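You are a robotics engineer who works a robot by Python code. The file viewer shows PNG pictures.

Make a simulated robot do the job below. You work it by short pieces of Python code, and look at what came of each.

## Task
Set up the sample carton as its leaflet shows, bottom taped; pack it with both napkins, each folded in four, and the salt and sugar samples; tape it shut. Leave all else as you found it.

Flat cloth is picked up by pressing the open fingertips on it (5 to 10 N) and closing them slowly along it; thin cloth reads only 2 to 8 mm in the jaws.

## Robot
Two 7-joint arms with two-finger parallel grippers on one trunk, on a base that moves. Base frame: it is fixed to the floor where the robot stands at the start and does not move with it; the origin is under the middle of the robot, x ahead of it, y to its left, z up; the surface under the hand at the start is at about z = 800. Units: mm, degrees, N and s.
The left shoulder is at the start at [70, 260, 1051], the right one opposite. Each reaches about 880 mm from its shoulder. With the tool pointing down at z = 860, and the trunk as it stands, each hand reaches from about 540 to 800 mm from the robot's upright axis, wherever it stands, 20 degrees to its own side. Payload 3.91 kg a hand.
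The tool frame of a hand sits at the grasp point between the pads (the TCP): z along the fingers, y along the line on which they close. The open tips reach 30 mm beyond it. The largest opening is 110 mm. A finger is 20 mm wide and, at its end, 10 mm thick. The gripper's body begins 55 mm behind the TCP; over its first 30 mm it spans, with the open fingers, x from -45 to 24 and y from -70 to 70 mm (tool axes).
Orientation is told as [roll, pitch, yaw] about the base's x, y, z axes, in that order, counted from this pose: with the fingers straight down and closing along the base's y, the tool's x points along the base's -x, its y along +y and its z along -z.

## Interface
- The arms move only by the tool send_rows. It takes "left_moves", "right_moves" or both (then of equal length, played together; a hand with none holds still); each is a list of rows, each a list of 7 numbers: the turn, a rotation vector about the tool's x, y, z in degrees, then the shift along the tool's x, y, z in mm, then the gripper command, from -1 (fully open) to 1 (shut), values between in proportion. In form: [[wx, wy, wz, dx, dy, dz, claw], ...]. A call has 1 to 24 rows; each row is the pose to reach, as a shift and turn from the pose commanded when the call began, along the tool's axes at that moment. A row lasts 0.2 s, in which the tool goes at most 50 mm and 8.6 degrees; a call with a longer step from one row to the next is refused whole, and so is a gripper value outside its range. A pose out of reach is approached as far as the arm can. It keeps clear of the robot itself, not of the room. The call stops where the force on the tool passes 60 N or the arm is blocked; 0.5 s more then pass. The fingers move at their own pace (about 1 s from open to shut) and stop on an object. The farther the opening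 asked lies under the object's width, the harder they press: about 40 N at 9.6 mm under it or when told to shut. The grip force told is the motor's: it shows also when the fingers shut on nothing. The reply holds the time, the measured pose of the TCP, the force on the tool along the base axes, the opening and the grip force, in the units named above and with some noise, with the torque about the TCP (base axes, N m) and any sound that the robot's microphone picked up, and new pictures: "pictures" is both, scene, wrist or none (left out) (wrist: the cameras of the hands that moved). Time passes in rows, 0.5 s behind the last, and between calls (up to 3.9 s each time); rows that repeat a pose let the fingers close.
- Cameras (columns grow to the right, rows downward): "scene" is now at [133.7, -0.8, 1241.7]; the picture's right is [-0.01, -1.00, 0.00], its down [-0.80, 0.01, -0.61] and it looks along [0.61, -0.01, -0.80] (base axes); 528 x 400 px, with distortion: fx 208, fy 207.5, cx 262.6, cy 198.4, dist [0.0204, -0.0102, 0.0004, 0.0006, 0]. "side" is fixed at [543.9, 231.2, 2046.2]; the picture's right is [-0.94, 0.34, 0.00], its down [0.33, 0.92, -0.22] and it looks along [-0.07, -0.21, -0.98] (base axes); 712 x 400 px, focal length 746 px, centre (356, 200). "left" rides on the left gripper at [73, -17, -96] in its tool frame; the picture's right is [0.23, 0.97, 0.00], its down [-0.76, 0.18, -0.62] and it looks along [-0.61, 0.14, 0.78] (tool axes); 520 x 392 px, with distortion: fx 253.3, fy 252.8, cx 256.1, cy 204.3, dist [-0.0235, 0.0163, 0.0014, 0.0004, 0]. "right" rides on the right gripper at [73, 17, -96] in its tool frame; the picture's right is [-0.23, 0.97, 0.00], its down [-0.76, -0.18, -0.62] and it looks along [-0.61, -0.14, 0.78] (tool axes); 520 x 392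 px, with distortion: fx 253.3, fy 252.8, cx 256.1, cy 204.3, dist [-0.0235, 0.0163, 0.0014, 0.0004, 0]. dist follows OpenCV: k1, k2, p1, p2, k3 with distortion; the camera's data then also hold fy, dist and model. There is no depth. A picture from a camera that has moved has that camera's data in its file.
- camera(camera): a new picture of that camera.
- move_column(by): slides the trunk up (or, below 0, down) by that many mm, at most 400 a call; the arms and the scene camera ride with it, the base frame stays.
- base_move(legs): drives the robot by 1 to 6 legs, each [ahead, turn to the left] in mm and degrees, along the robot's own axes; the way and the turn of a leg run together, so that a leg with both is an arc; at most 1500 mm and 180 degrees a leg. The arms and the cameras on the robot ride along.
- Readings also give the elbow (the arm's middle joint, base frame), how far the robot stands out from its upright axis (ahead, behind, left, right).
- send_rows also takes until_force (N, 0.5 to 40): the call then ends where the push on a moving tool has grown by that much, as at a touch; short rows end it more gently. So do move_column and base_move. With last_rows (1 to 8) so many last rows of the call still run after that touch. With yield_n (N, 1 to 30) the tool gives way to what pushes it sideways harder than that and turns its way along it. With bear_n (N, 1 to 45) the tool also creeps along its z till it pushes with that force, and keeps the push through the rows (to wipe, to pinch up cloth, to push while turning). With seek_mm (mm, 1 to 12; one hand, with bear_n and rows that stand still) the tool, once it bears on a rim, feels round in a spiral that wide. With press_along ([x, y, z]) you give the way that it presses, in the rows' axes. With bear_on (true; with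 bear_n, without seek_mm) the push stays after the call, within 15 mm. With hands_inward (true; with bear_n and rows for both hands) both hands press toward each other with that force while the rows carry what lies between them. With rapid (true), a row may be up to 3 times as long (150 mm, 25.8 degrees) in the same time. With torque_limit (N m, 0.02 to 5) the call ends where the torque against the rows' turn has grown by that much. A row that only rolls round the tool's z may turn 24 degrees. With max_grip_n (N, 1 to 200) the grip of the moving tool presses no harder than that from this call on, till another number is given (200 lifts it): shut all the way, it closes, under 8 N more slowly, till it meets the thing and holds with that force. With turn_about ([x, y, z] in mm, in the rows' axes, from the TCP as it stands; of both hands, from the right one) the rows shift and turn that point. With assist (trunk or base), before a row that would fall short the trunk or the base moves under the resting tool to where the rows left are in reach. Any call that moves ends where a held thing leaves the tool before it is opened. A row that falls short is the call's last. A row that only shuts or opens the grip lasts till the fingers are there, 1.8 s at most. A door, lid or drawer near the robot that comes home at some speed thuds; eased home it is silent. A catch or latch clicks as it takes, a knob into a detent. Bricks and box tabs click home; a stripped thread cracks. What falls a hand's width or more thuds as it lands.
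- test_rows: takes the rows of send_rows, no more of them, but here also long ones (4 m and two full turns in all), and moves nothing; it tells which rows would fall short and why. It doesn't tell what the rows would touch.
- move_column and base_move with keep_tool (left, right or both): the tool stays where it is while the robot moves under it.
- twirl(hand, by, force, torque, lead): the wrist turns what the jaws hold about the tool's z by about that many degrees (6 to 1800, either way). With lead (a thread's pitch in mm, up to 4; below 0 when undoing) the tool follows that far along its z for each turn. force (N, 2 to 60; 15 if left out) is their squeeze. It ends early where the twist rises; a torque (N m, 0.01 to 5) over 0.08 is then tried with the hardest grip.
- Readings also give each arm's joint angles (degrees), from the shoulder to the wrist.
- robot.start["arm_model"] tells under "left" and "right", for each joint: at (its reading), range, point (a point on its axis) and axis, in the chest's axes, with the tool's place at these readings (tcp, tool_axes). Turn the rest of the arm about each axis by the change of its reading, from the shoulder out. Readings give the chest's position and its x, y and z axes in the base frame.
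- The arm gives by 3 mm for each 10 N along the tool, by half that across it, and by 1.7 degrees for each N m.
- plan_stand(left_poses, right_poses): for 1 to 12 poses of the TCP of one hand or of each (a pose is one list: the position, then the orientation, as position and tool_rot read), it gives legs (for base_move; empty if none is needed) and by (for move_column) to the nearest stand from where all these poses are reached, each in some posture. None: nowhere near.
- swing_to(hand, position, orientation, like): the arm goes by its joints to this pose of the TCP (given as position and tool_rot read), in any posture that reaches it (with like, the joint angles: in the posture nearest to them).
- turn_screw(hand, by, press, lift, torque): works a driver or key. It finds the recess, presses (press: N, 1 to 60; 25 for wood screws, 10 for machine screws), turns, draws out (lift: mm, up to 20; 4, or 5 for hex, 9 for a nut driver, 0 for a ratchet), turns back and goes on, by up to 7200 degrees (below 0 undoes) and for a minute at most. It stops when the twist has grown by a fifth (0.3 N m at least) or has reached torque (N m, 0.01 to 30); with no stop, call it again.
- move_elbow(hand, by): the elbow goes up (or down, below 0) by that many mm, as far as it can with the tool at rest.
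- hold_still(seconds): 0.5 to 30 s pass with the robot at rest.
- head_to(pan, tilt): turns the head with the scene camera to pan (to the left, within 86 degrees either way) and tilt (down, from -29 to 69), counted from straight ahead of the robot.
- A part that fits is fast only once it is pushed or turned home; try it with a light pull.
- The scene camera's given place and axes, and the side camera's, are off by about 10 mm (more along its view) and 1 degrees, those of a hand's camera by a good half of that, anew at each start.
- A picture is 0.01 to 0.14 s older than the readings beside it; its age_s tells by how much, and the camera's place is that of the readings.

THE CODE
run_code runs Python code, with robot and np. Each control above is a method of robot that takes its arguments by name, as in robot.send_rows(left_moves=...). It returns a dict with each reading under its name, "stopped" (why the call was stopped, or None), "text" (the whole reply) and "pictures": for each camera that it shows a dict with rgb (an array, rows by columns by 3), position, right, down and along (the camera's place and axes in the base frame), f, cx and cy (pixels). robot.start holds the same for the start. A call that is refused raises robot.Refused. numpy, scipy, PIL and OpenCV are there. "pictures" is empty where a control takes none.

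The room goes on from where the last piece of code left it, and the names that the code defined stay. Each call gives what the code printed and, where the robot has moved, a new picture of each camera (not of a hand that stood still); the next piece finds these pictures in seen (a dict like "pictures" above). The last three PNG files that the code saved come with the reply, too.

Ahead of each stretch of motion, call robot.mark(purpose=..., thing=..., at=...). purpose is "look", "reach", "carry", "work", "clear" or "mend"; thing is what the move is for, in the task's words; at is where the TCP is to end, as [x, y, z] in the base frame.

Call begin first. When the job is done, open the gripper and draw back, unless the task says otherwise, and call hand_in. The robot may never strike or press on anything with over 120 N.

Request:
begin()

```text
The code runs in /workdir/runs/start0.
clock: 0.0
left_position: [565.8, 283.8, 1017.9]
left_tool_rot: [-0.1, 0.0, 0.0]
left_wrist_force: [0.0, 0.0, 0.0]
left_moment: [0.0, 0.0, 0.0]
left_gripper_width: 110.1
left_finger_force: 0.1
left_joint angles: [135.4, 23.2, -131.8, 84.8, -74.2, 42.5, 142.1]
left_elbow: [335.0, 388.0, 1291.0]
right_position: [359.5, -141.7, 1011.1]
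right_tool_rot: [0.0, 0.0, 0.1]
right_wrist_force: [0.0, 0.0, 0.0]
right_moment: [0.0, 0.0, 0.0]
right_gripper_width: 110.1
right_finger_force: 0.0
right_joint angles: [130.3, 24.8, -89.2, 130.8, -77.3, 38.9, -159.3]
right_elbow: [342.0, -391.0, 1282.0]
trunk travel left (down, up): [-561.0, 379.0]
robot x, y, heading: [2.2, -6.1, 0.1]
stands out: [620.0, 280.0, 470.0, 450.0]
chest position: [0.2, 0.0, 1050.8]
chest axes: [[1.0, 0.0001, -0.0002], [-0.0001, 1.0, 0.0], [0.0002, 0.0, 1.0]]
head pan, tilt: [-0.6, 52.7]
at 0 s; pictures: scene, right, left, side
```

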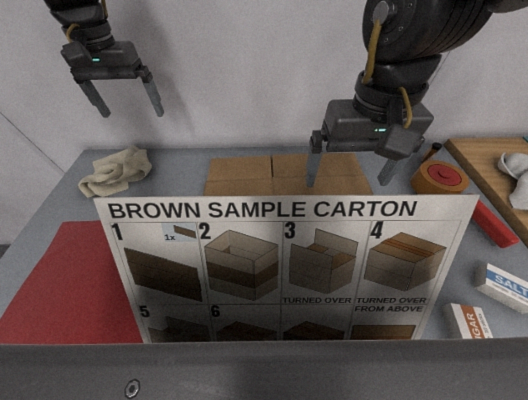

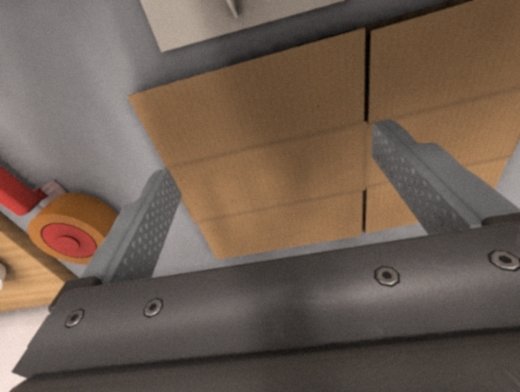

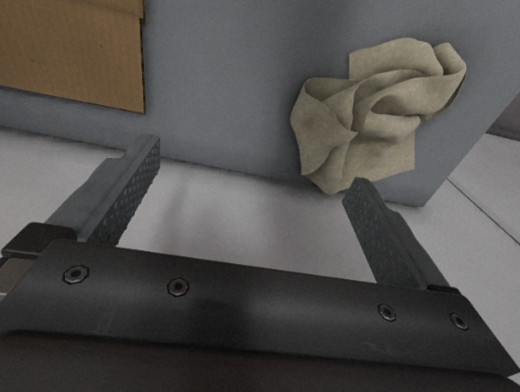

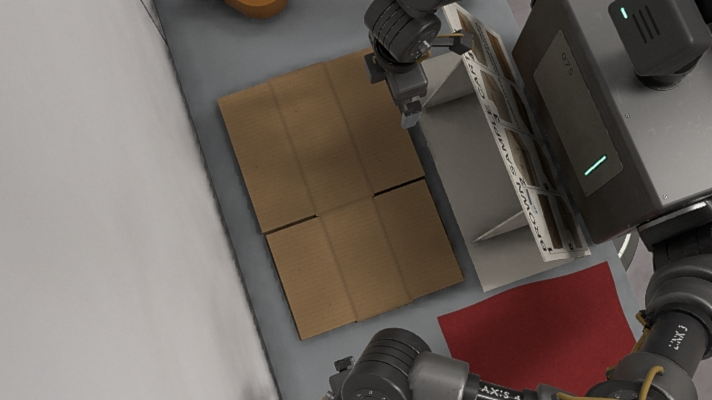

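```python
import numpy as np, cv2, json
from PIL import Image
S=robot.start
print(S.keys())
for k,v in S.items():
    if k not in('pictures','text'): print(k, v)
for k,p in S['pictures'].items():
    print(k,{a:(b if a!='rgb' else b.shape) for a,b in p.items()})
def save(p,name,scale=2,box=None):
    im=p['rgb'] if isinstance(p,dict) else p
    im=np.asarray(im).astype(np.uint8)
    if box: im=im[box[1]:box[3],box[0]:box[2]]
    im=cv2.resize(im,None,fx=scale,fy=scale,interpolation=cv2.INTER_CUBIC)
    Image.fromarray(im).save(name)
save(S['pictures']['scene'],'a.png',3)
save(S['pictures']['side'],'b.png',2)
```

```text
dict_keys(['stopped', 'text', 'clock', 'left_position', 'left_tool_rot', 'left_wrist_force', 'left_moment', 'left_gripper_width', 'left_finger_force', 'left_joint angles', 'left_elbow', 'right_position', 'right_tool_rot', 'right_wrist_force', 'right_moment', 'right_gripper_width', 'right_finger_force', 'right_joint angles', 'right_elbow', 'trunk travel left (down, up)', 'robot x, y, heading', 'stands out', 'chest position', 'chest axes', 'head pan, tilt', 'pictures', 'arm_model'])
stopped None
clock 0.0
left_position [565.8, 283.8, 1017.9]
left_tool_rot [-0.1, 0.0, 0.0]
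left_wrist_force [0.0, 0.0, 0.0]
left_moment [0.0, 0.0, 0.0]
left_gripper_width 110.1
left_finger_force 0.1
left_joint angles [135.4, 23.2, -131.8, 84.8, -74.2, 42.5, 142.1]
left_elbow [335.0, 388.0, 1291.0]
right_position [359.5, -141.7, 1011.1]
right_tool_rot [0.0, 0.0, 0.1]
right_wrist_force [0.0, 0.0, 0.0]
right_moment [0.0, 0.0, 0.0]
right_gripper_width 110.1
right_finger_force 0.0
right_joint angles [130.3, 24.8, -89.2, 130.8, -77.3, 38.9, -159.3]
right_elbow [342.0, -391.0, 1282.0]
trunk travel left (down, up) [-561.0, 379.0]
robot x, y, heading [2.2, -6.1, 0.1]
stands out [620.0, 280.0, 470.0, 450.0]
chest position [0.2, 0.0, 1050.8]
chest axes [[1.0, 0.0001, -0.0002], [-0.0001, 1.0, 0.0], [0.0002, 0.0, 1.0]]
head pan, tilt [-0.6, 52.7]
arm_model {'left': {'at': [135.42, 23.19, -131.84, 84.84, -74.21, 42.53, 142.09], 'range': [[-66.0, 170.0], [-23.0, 147.0], [-147.0, 147.0], [2.0, 144.0], [-84.0, 84.0], [-115.0, 115.0], [-172.0, 172.0]], 'point': [[69.8, 187.8, 0.1], [69.8, 260.1, 0.1], [143.1, 304.8, 74.4], [335.1, 387.9, 239.8], [524.0, 251.9, 214.6], [565.3, 284.0, 157.4], [565.4, 283.9, 102.4]], 'axis': [[0.0, -1.0, 0.0], [-0.7124, 0.0, 0.7018], [-0.6451, -0.3937, -0.6548], [0.3464, 0.6132, -0.71], [-0.5812, -0.4537, -0.6755], [-0.6143, 0.7891, -0.0015], [-0.0004, 0.0016, 1.0]], 'slides': [False, False, False, False, False, False, False], 'tcp': [565.4, 283.7, -32.6], 'tool_axes': [[-1.0, 0.0001, -0.0004], [0.0001, 1.0, -0.0016], [0.0004, -0.0016, -1.0]]}, 'right': {'at': [130.31, 24.8, -89.24, 130.83, -77.27, 38.92, -159.25], 'range': [[-66.0, 170.0], [-23.0, 147.0], [-147.0, 147.0], [2.0, 144.0], [-84.0, 84.0], [-115.0, 115.0], [-172.0, 172.0]], 'point': [[69.8, -187.8, 0.1], [69.8, -260.2, 0.1], [148.4, -307.8, 66.7], [341.4, -390.8, 231.0], [313.6, -159.2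, 210.9], [359.1, -141.8, 150.6], [359.1, -141.8, 95.6]], 'axis': [[0.0, -1.0, 0.0], [0.647, 0.0, -0.7625], [0.6922, -0.4195, 0.5873], [-0.6512, -0.0121, 0.7588], [0.7272, 0.2761, 0.6285], [-0.3553, 0.9347, 0.0005], [0.0001, 0.0005, -1.0]], 'slides': [False, False, False, False, False, False, False], 'tcp': [359.1, -141.7, -39.4], 'tool_axes': [[-1.0, -0.0011, -0.0001], [-0.0011, 1.0, 0.0005], [0.0001, 0.0005, -1.0]]}}
scene {'position': array([ 1.3370e+02, -8.0000e-01,  1.2417e+03]), 'right': array([-0.0104, -0.9999,  0.    ]), 'down': array([-0.7959,  0.0083, -0.6053]), 'along': array([ 0.6053, -0.0063, -0.796 ]), 'f': 208.0, 'cx': 262.6, 'cy': 198.4, 'fy': 207.5, 'dist': array([ 0.0204, -0.0102,  0.0004,  0.0006,  0.    ]), 'model': 'radial', 'age_s': 0.068, 'rgb': (400, 528, 3)}
right {'position': array([ 286.7, -123.8, 1106.6]), 'right': array([ 2.245e-01,  9.745e-01, -5.000e-04]), 'down': array([ 0.7623, -0.1754,  0.623 ]), 'along': array([ 0.607 , -0.1402, -0.7822]), 'f': 253.3, 'cx': 256.1, 'cy': 204.3, 'fy': 252.8, 'dist': array([-0.0235,  0.0163,  0.0014,  0.0004,  0.    ]), 'model': 'radial', 'age_s': 0.077, 'rgb': (392, 520, 3)}
left {'position': array([ 493.1,  267.2, 1113.8]), 'right': array([-0.2289,  0.9735, -0.0022]), 'down': array([0.7613, 0.1804, 0.6228]), 'along': array([ 0.6067,  0.1408, -0.7823]), 'f': 253.3, 'cx': 256.1, 'cy': 204.3, 'fy': 252.8, 'dist': array([-0.0235,  0.0163,  0.0014,  0.0004,  0.    ]), 'model': 'radial', 'age_s': 0.068, 'rgb': (392, 520, 3)}
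side {'position': array([ 543.9,  231.2, 2046.2]), 'right': array([-0.9408,  0.3391,  0.    ]), 'down': array([ 0.3309,  0.9181, -0.2184]), 'along': array([-0.074 , -0.2054, -0.9759]), 'f': 746.4, 'cx': 356.0, 'cy': 200.0, 'age_s': 0.098, 'rgb': (400, 712, 3)}
at 0 s; pictures: a.png, b.png
```

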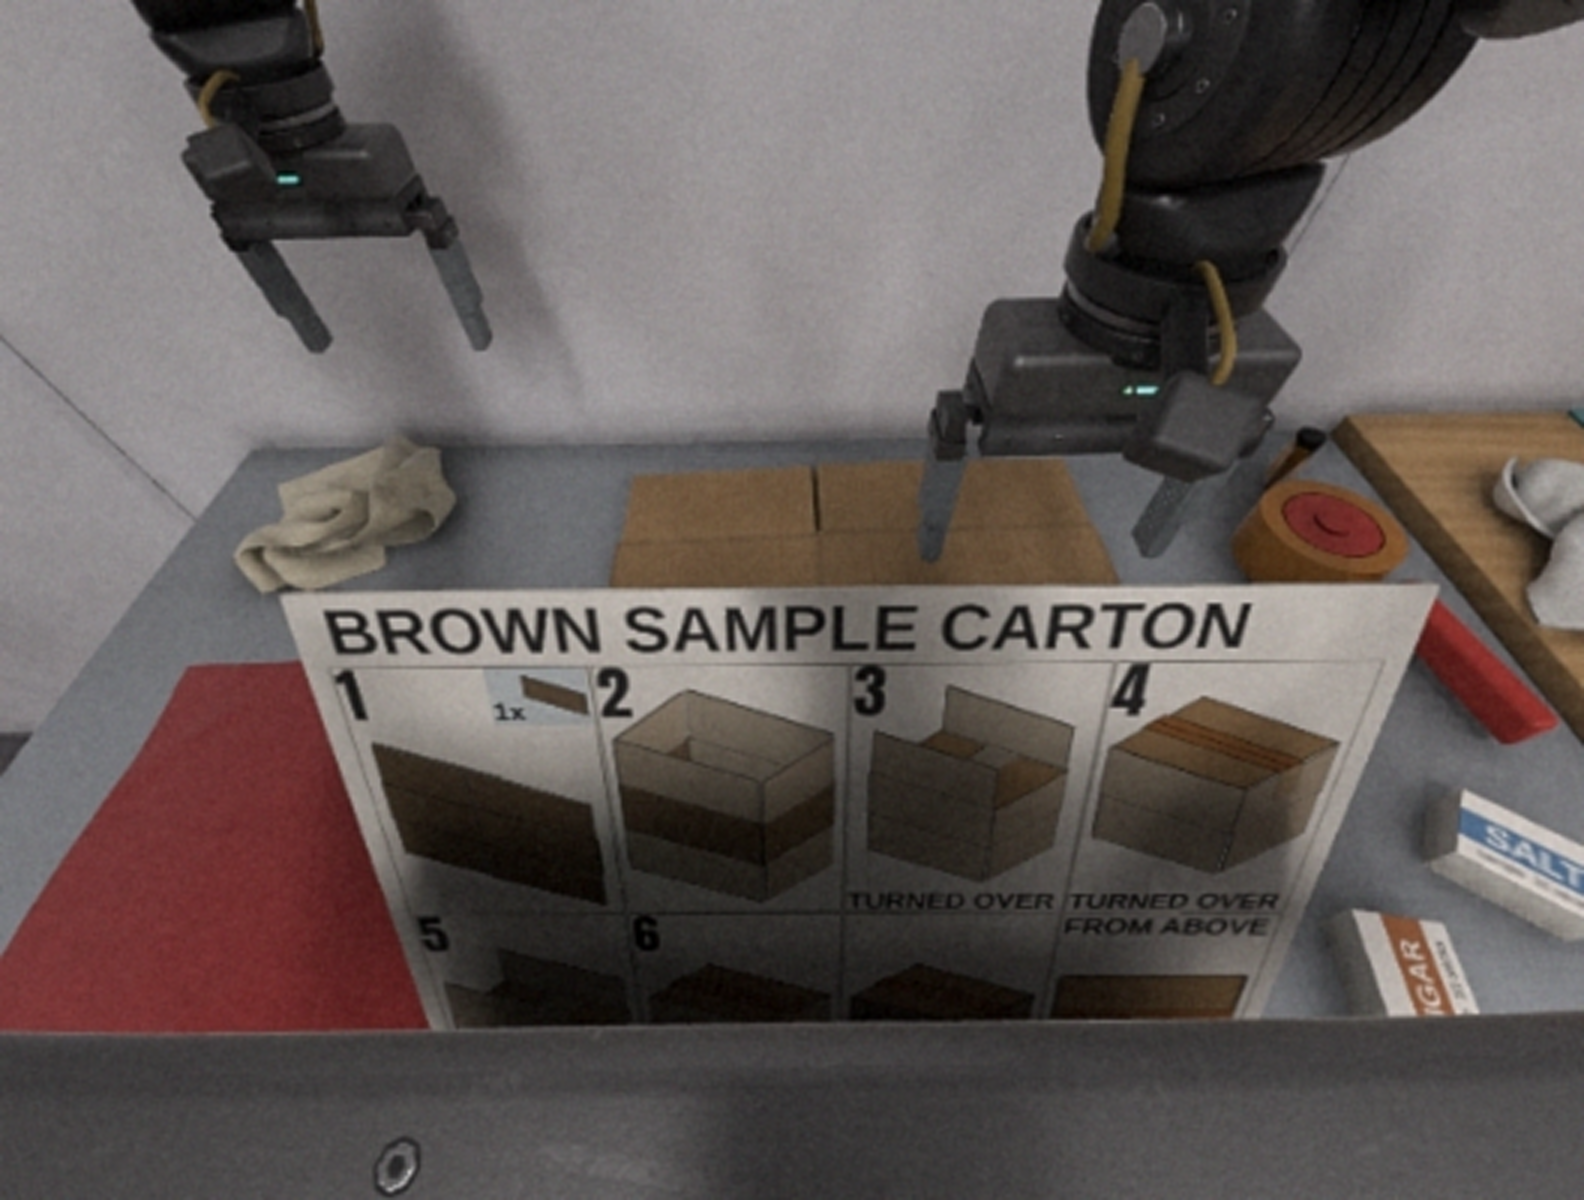

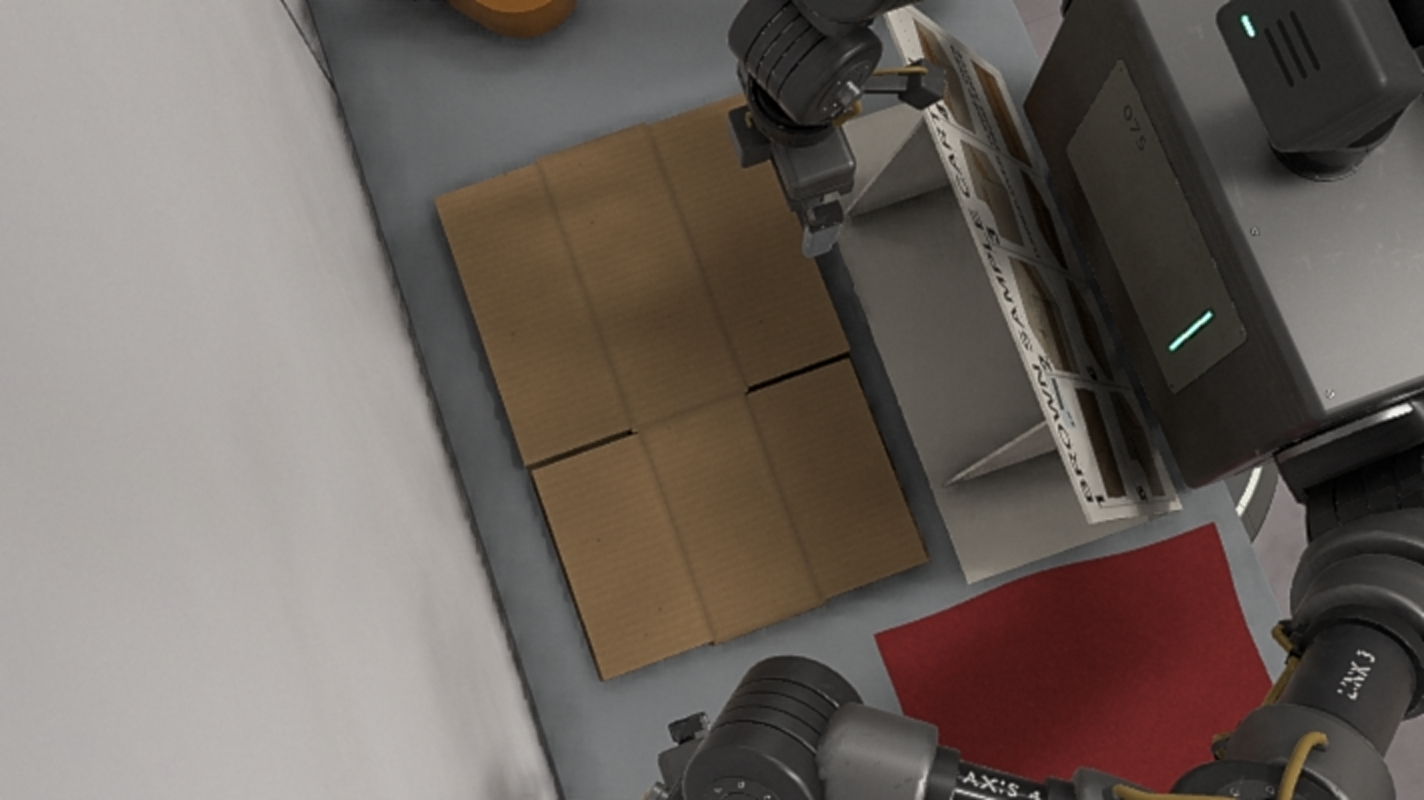

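```python
from scipy.spatial.transform import Rotation as Rot
def ray(p,u,v):
    K=np.array([[p['f'],0,p['cx']],[0,p.get('fy',p['f']),p['cy']],[0,0,1.]])
    d=np.array(p.get('dist',np.zeros(5)),float)
    xy=cv2.undistortPoints(np.array([[[u,v]]],float),K,d)[0,0]
    r=xy[0]*np.array(p['right'])+xy[1]*np.array(p['down'])+np.array(p['along'])
    return np.array(p['position'],float), r/np.linalg.norm(r)
def onz(p,u,v,z=800):
    o,r=ray(p,u,v); return o+r*(z-o[2])/r[2]
def onplane(p,u,v,P,n):
    o,r=ray(p,u,v); n=np.array(n,float); return o+r*((np.array(P)-o)@n)/(r@n)
def tri(*obs):
    A=np.zeros((3,3));b=np.zeros(3);rs=[]
    for p,u,v in obs:
        o,r=ray(p,u,v);M=np.eye(3)-np.outer(r,r);A+=M;b+=M@o;rs.append((o,M))
    X=np.linalg.solve(A,b)
    return X.round(1),[round(float(np.linalg.norm(M@(X-o))),1) for o,M in rs]
def proj(p,X):
    X=np.atleast_2d(np.array(X,float))-np.array(p['position'])
    c=np.stack([X@np.array(p['right']),X@np.array(p['down']),X@np.array(p['along'])],1)
    K=np.array([[p['f'],0,p['cx']],[0,p.get('fy',p['f']),p['cy']],[0,0,1.]])
    d=np.array(p.get('dist',np.zeros(5)),float)
    uv,_=cv2.projectPoints(c,np.zeros(3),np.zeros(3),K,d)
    return uv[:,0,:]
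np.set_printoptions(precision=1,suppress=True)
P0=S['pictures']
sd=P0['side']
for n,(u,v) in dict(farR=(218,100),farL=(301,339),nearL=(464,280),slotfar=(264,233),slotnear=(425,178),slotfar_in=(317,216),slotnear_in=(374,195),crR1=(269,81),crR2=(323,62),crL1=(357,322),crL2=(411,301),nap1=(437,317),nap2=(607,261),leafbase=(484,291),wall=(220,225),wall2=(279,399),tedge=(612,241)).items():
    print(n,onz(sd,u,v,803))
print(tri((sd,544,261),(P0['scene'],93,198)))
print(tri((sd,443,5),(P0['scene'],479,195)))
robot.mark(purpose="look",thing="table, right side",at=S['right_position'])
r=robot.head_to(pan=-55,tilt=50); PR=r['pictures']['scene']; save(PR,'a.png',3)
robot.mark(purpose="look",thing="table, left side",at=S['left_position'])
r=robot.head_to(pan=45,tilt=52); PL=r['pictures']['scene']; save(PL,'b.png',3)
```

```text
farR [ 616.9 -282.4  803. ]
farL [613.5 158.5 803. ]
nearL [326.6 159.1 803. ]
slotfar [615.3 -29.4 803. ]
slotnear [325.  -26.7 803. ]
slotfar_in [521.4 -26.7 803. ]
slotnear_in [417.7 -28.3 803. ]
crR1 [ 521.3 -285.7  803. ]
crR2 [ 419.5 -287.2  803. ]
crL1 [517.9 163.8 803. ]
crL2 [422.  161.7 803. ]
nap1 [391.  200.8 803. ]
nap2 [ 89.4 210.8 803. ]
leafbase [302.1 187.4 803. ]
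wall [681.1 -67.8 803. ]
wall2 [677.7 236.5 803. ]
tedge [ 67.6 182.5 803. ]
(array([ 267.6,  182.9, 1064.7]), [5.6, 5.6])
(array([ 256.6, -199.3, 1084.4]), [6.5, 6.5])
at 4 s; pictures: scene, side, a.png, b.png
```

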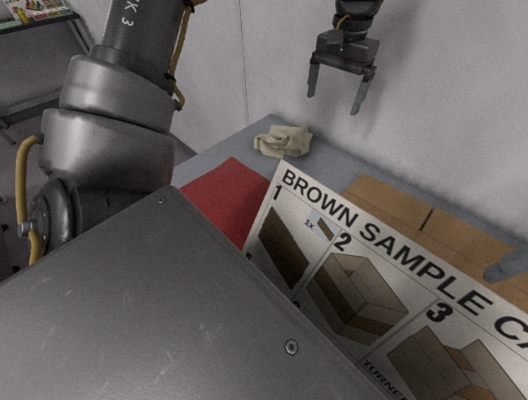

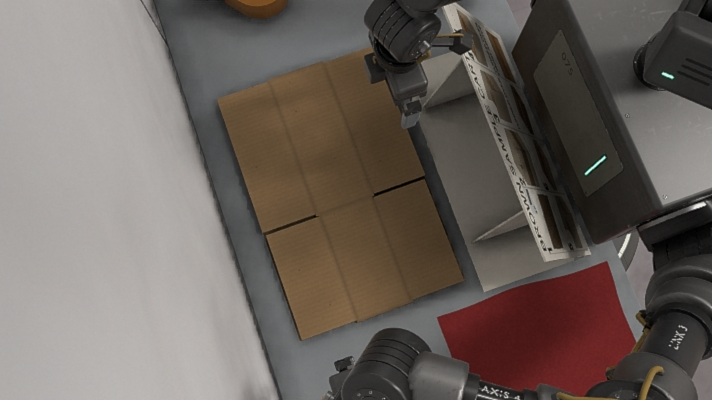

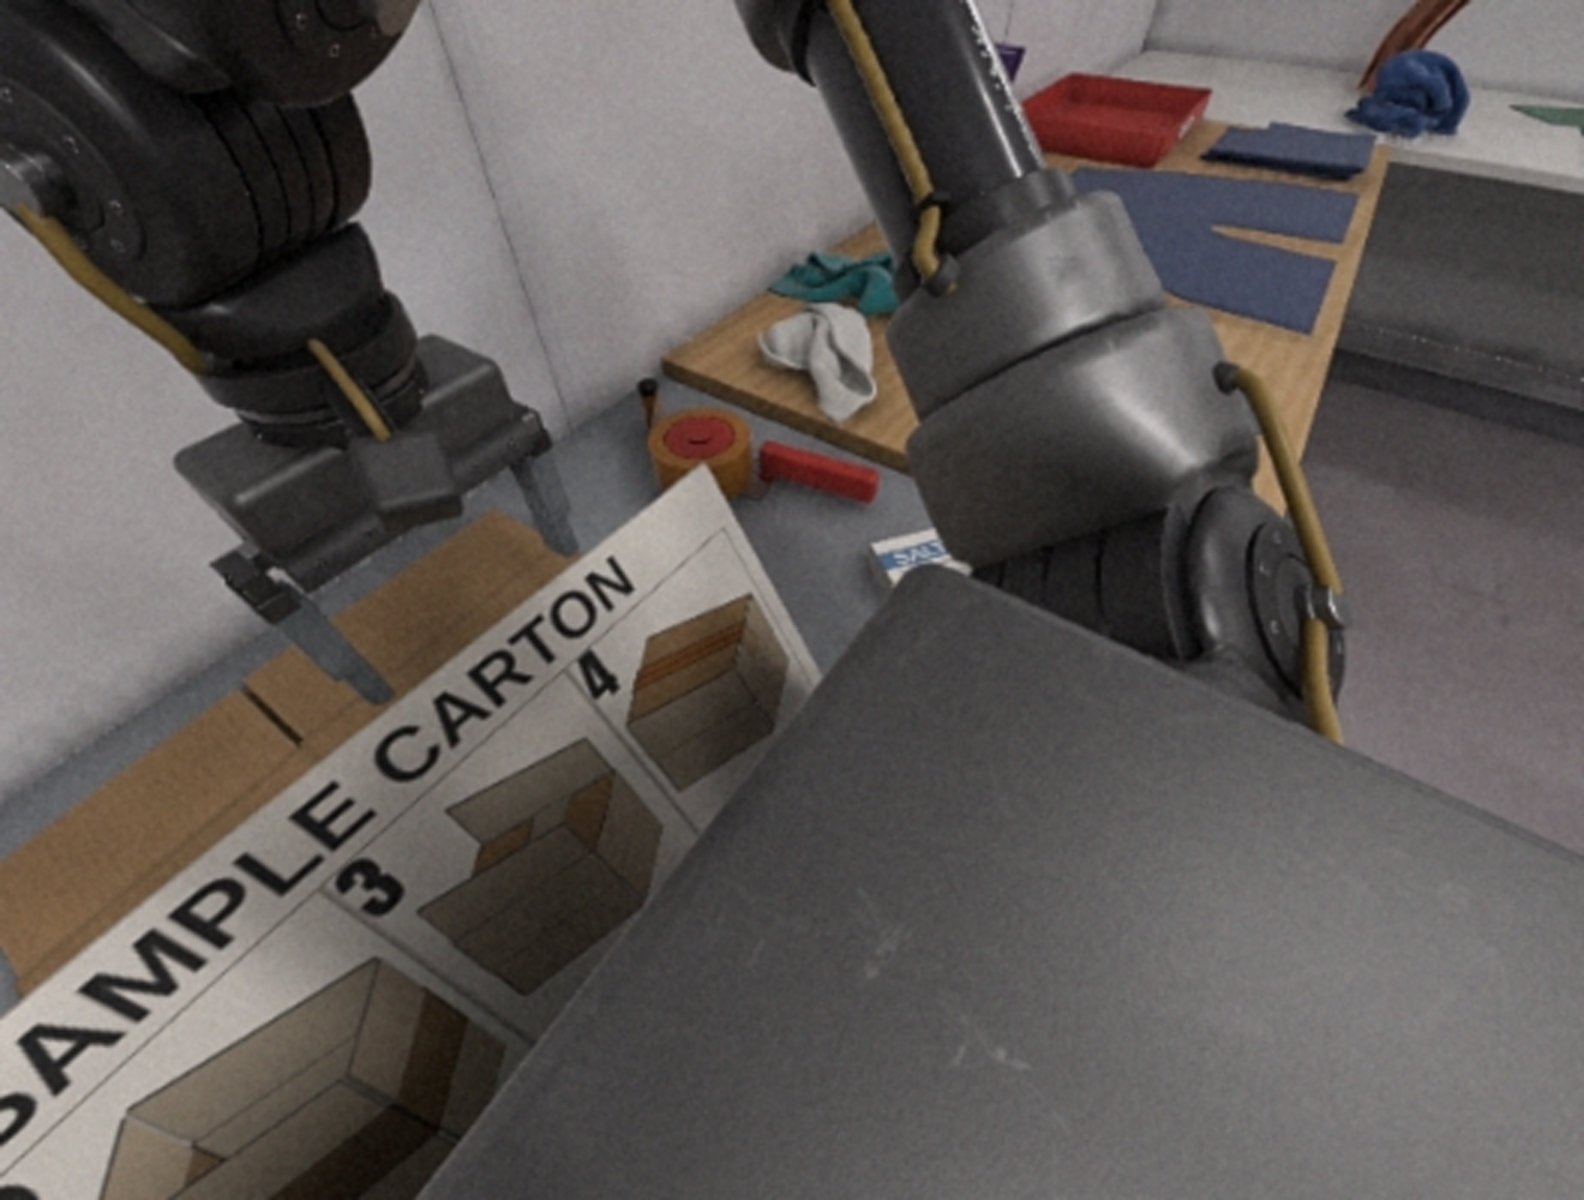

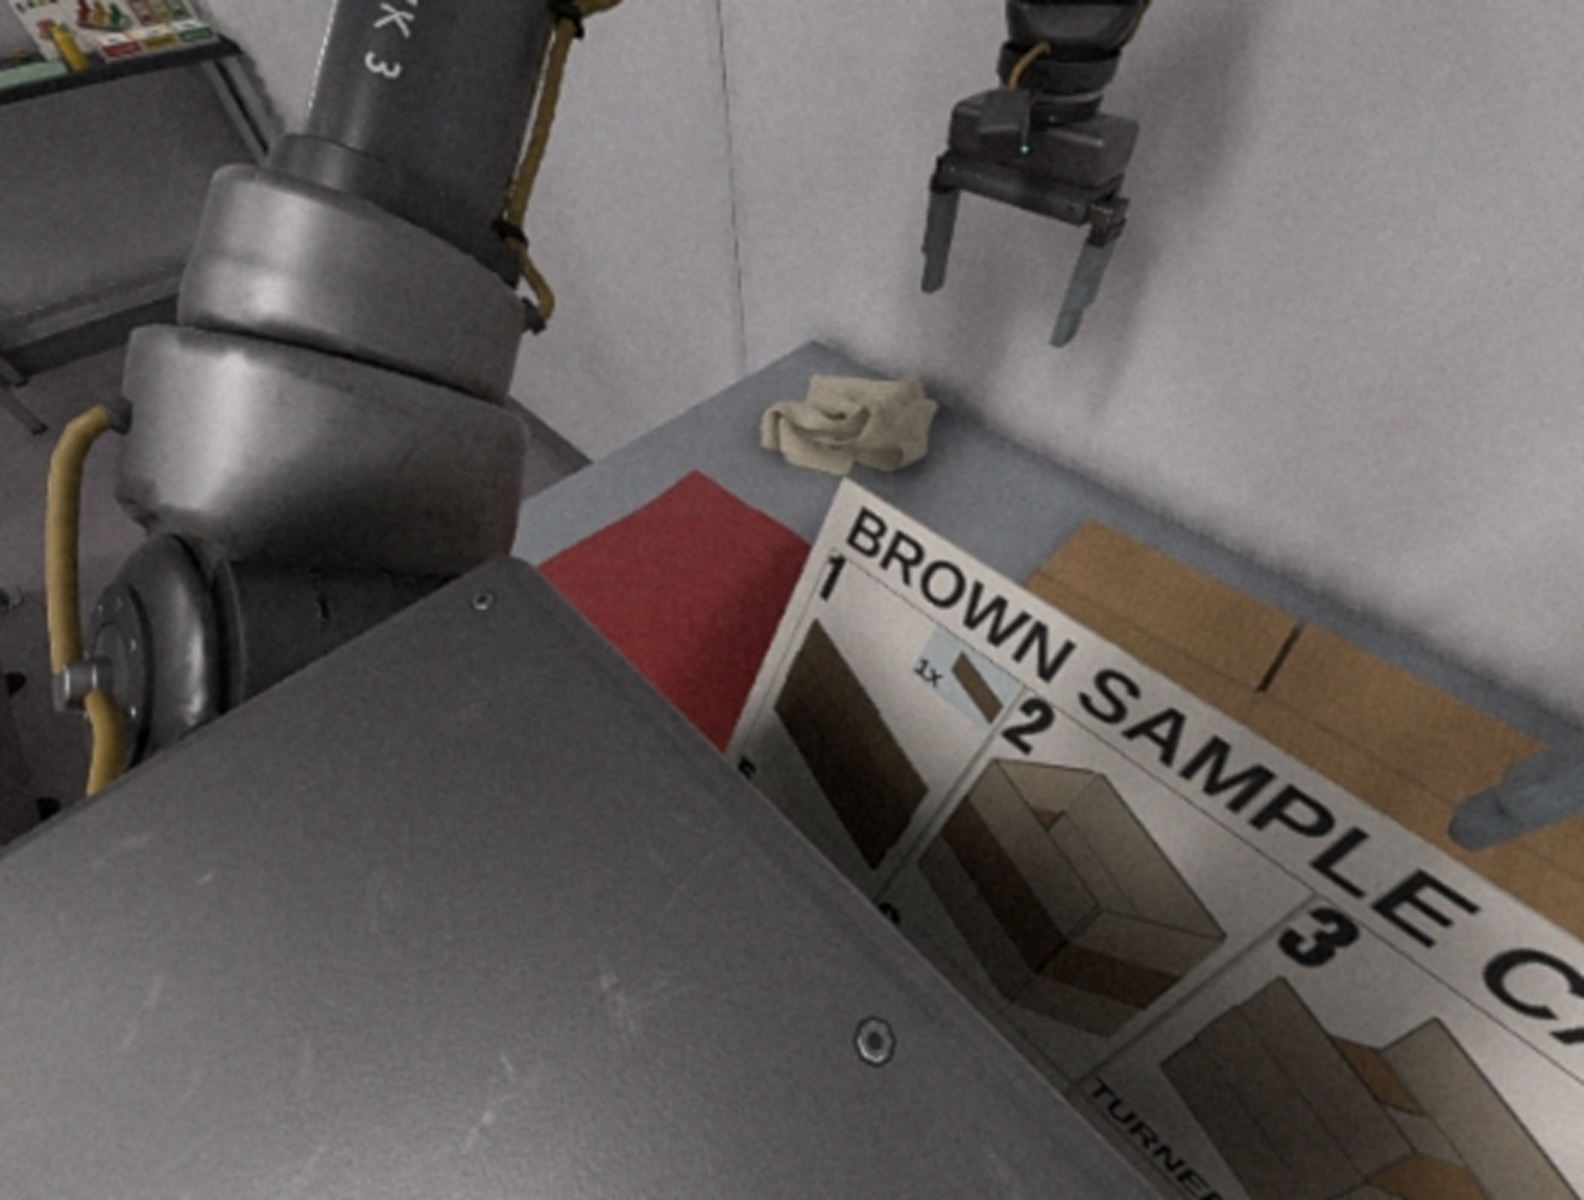

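```python
import time; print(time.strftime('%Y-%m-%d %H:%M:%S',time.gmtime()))
def avg(cam,n=4):
    ps=[robot.camera(camera=cam)['pictures'][cam] for i in range(n)]
    p=dict(ps[-1]); p['rgb']=np.mean([np.asarray(q['rgb'],float) for q in ps],0)
    return p
def enh(p,g=0.7):
    im=p['rgb'] if isinstance(p,dict) else p
    return 255*(np.asarray(im,float)/255)**g
L0=avg('left');R0=avg('right');SD0=avg('side')
save(enh(L0),'a.png',5,(0,0,260,200))
save(enh(R0),'b.png',3)
save(enh(SD0),'c.png',4,(200,30,500,360))
print(robot.camera(camera='side')['clock'])
```

```text
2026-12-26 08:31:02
Traceback (most recent call last):
  File "code3", line 14, in <module>
    print(robot.camera(camera='side')['clock'])
          ~~~~~~~~~~~~~~~~~~~~~~~~~~~^^^^^^^^^
KeyError: 'clock'
at 4 s; pictures: a.png, b.png, c.png
```

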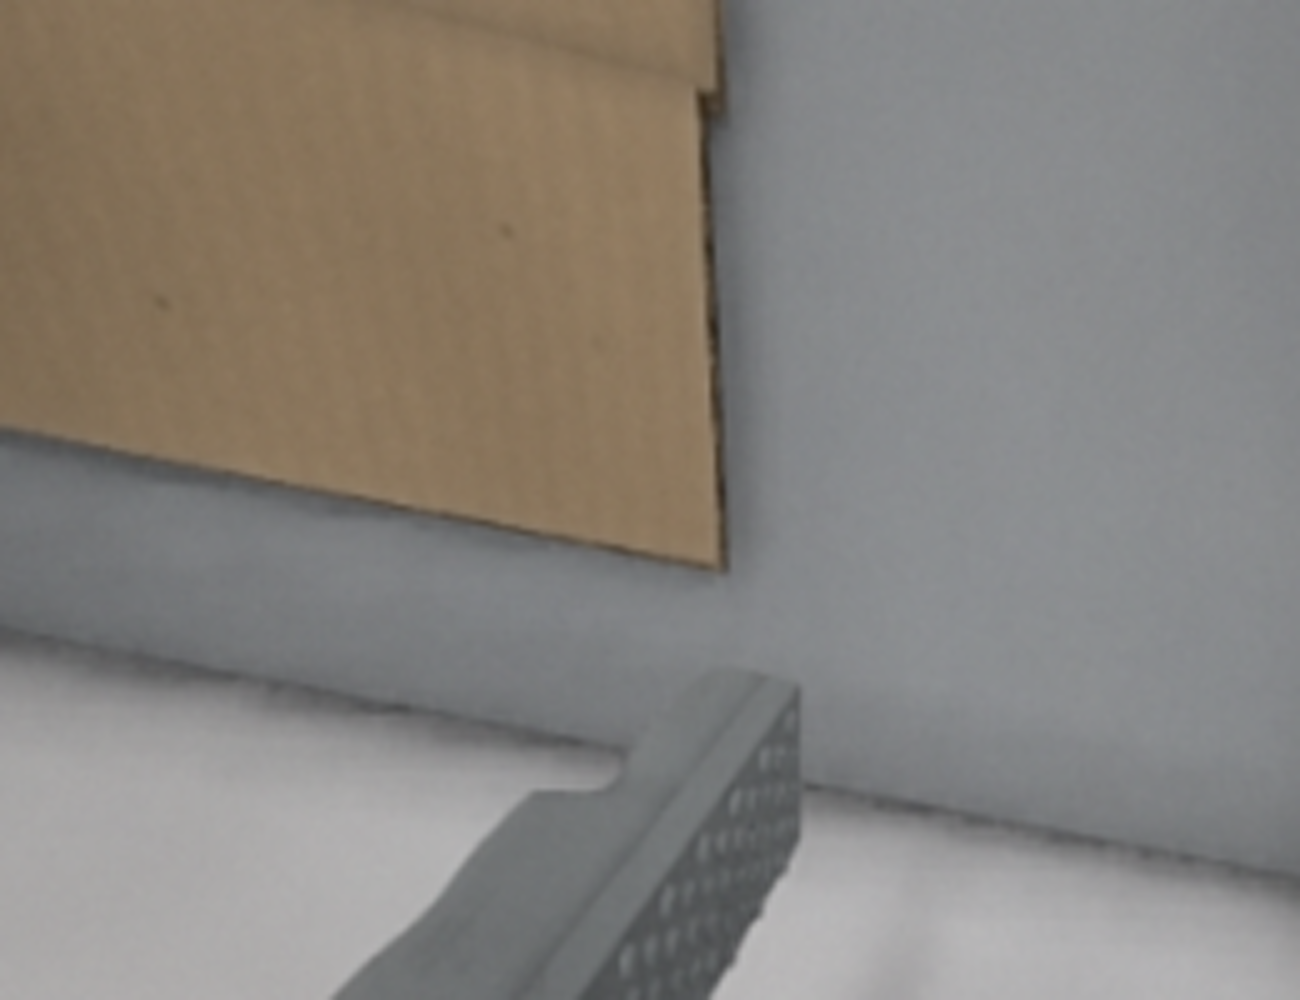

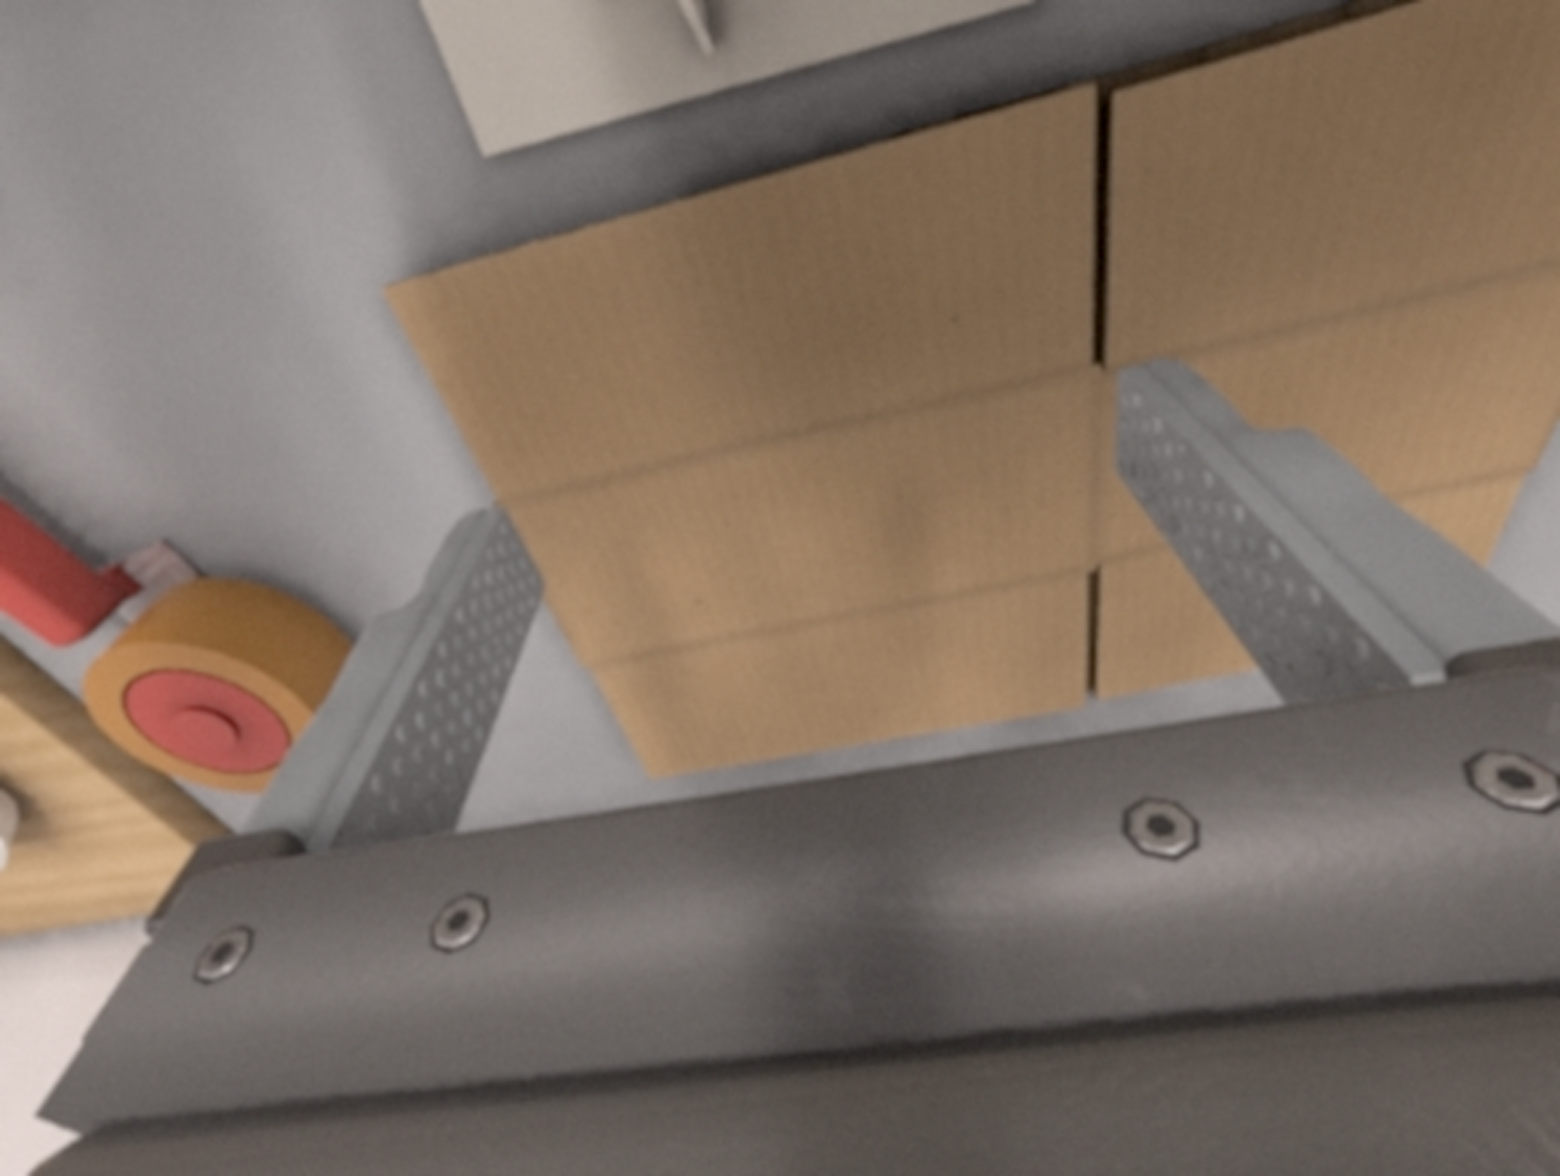

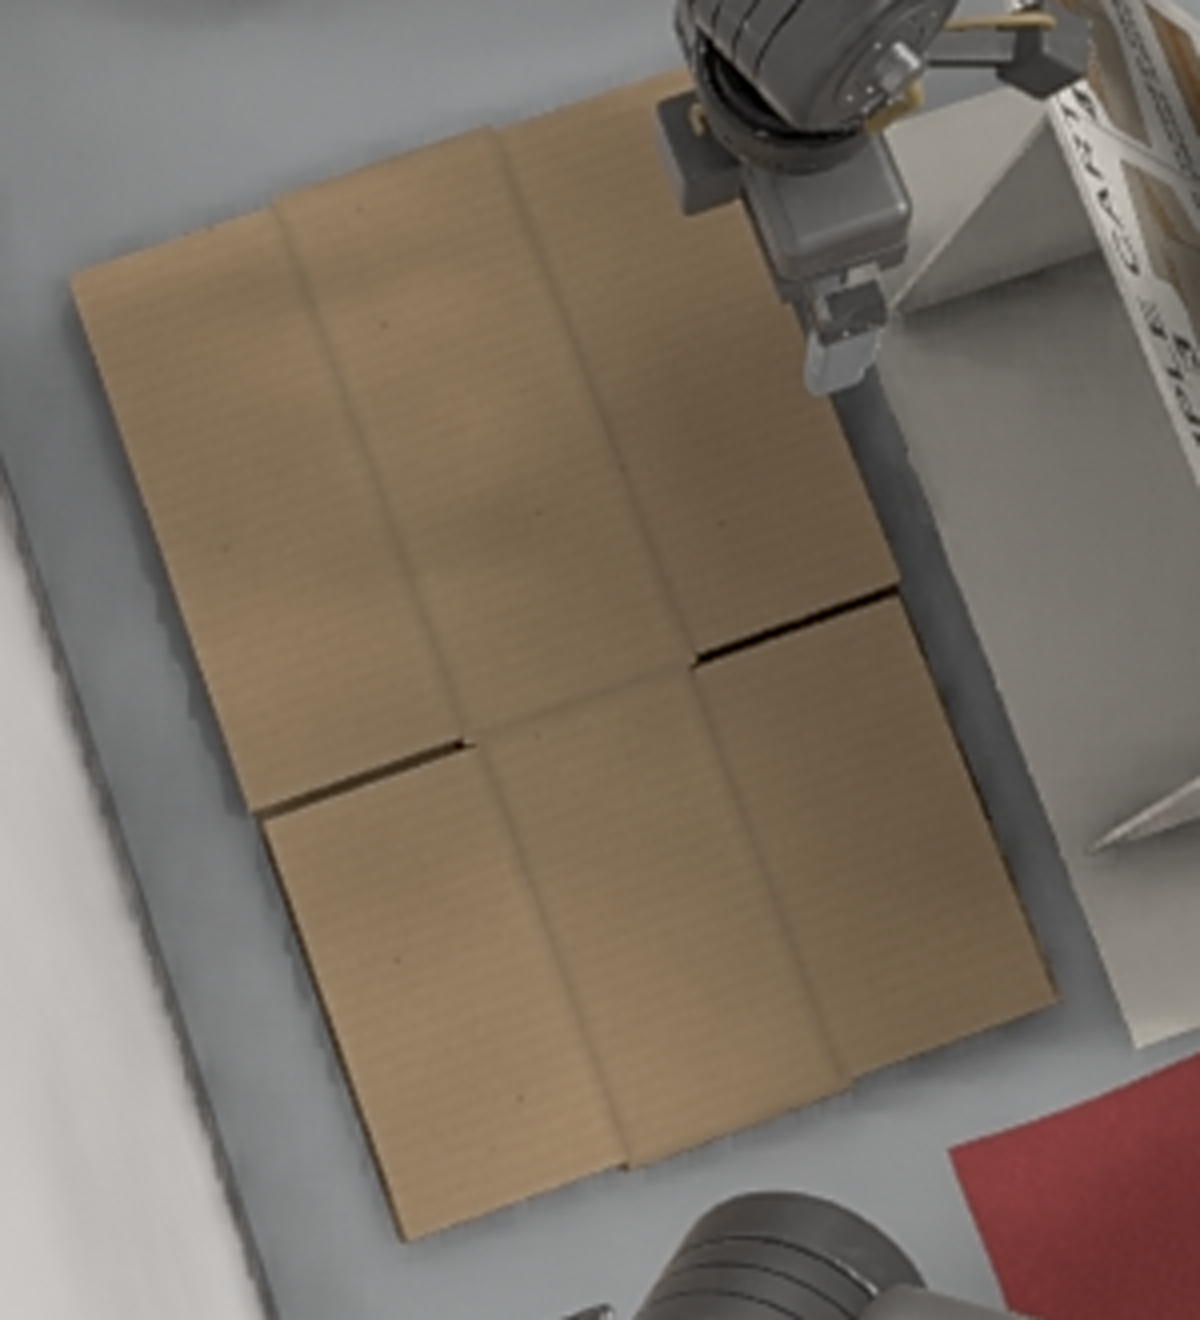

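```python
def px(x,y,s,box=(0,0)): return ((x+.5)/s-.5+box[0],(y+.5)/s-.5+box[1])
sc=P0['scene']
def Rr(x,y): return (R0,*px(x,y,3))
def Sd(x,y): return (SD0,*px(x,y,4,(200,30)))
def Sc(x,y): return (sc,*px(x,y,3))
def Ll(x,y): return (L0,*px(x,y,5))
print('farR',tri(Rr(652,778),Sd(70,280)),tri(Sc(1064,460),Sd(70,280)),tri(Sc(1064,460),Rr(652,778)))
print('slot near',tri(Rr(1103,86),Sd(898,590)))
print('slot near in',tri(Rr(1098,363),Sd(696,660)))
print('slot far in',tri(Rr(1094,570),Sd(465,743)),tri(Sc(817,530),Sd(465,743)))
print('slot far',tri(Rr(1091,695),Sd(255,813)),tri(Sc(815,467),Sd(255,813)))
print('crR far',tri(Rr(582,668),Sd(272,203)))
print('farL',tri(Ll(720,568),Sd(410,1240)),tri(Sc(632,477),Sd(410,1240)),tri(Sc(632,477),Ll(720,568)))
print('crL far',tri(Ll(712,90),Sd(632,1167)))
print('leaf rib',tri(Rr(712,55),Sd(893,313)))
print('nearR',onz(*Rr(386,289),803),'leafbaseR',onz(*Rr(484,156),801))
for n,(x,y) in dict(tabFL=(250,450),tabL=(0,765),napFL=(189,666),napL=(0,962),beigeL=(235,555),beigeR=(457,497),beigeN=(265,592),beigeF=(400,435),wall=(1200,437),handle0=(1555,725),handle1=(1435,605)).items():
    print(n,onz(*Sc(x,y),800))
print('roll',tri(Sc(1335,525),Rr(205,722)),tri(Sc(1335,525),(PR,*px(698,437,3))))
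print('salt',onz(*Sc(1465,790),840),onz(*Sc(1455,845),840),'sugar',onz(*Sc(1352,910),840),onz(*Sc(1437,921),840))
print('woodtable',onz(*Sc(1335,435),800),onz(*Sc(1584,745),800))
save(enh(sc,0.5),'a.png',5,(90,190,490,350))
save(enh(SD0,0.6),'b.png',5,(430,0,620,280))
```

```text
farR (array([ 617.5, -274.4,  817.2]), [3.1, 3.1]) (array([ 616.2, -276.5,  827.3]), [2.8, 2.8]) (array([ 528.4, -230.3,  898.8]), [3.3, 3.3])
slot near (array([327.6, -25.5, 816.4]), [0.7, 0.7])
slot near in (array([418.8, -25. , 818.3]), [1.2, 1.2])
slot far in (array([521.8, -23.6, 816.4]), [2.3, 2.3]) (array([523.7, -27. , 826.6]), [3.5, 3.5])
slot far (array([613.1, -23.2, 812. ]), [5.4, 5.4]) (array([615.6, -29.2, 821.2]), [3.0, 3.0])
crR far (array([ 523.7, -279.4,  818.5]), [1.7, 1.7])
farL (array([612.4, 164. , 831.7]), [2.9, 2.9]) (array([613.2, 156.8, 811. ]), [4.1, 4.1]) (array([626.4, 156.1, 801.6]), [0.8, 0.8])
crL far (array([521.2, 166.6, 832.5]), [4.3, 4.3])
leaf rib (array([ 289.8, -141. ,  826.9]), [2.5, 2.5])
nearR [ 333.7 -285.7  803. ] leafbaseR [ 301.5 -229.8  801. ]
tabFL [673.2 571.4 800. ]
tabL [319.8 577.4 800. ]
napFL [403.4 484.2 800. ]
napL [191.8 484.  800. ]
beigeL [523.3 509.5 800. ]
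beigeR [598.9 328.5 800. ]
beigeN [479.3 460.3 800. ]
beigeF [697.3 420.8 800. ]
wall [ 684.2 -455.8  800. ]
handle0 [ 340.2 -586.9  800. ]
handle1 [ 454.4 -566.2  800. ]
roll (array([ 481.4, -442.1,  867.1]), [5.6, 5.6]) (array([ 504.9, -474.5,  844.2]), [3.0, 3.0])
salt [ 276.7 -440.4  840. ] [ 242.4 -411.5  840. ] sugar [ 206.8 -327.9  840. ] [ 200.5 -373.7  840. ]
woodtable [ 685.5 -603.3  800. ] [ 323.6 -597.1  800. ]
at 4 s; pictures: a.png, b.png
```

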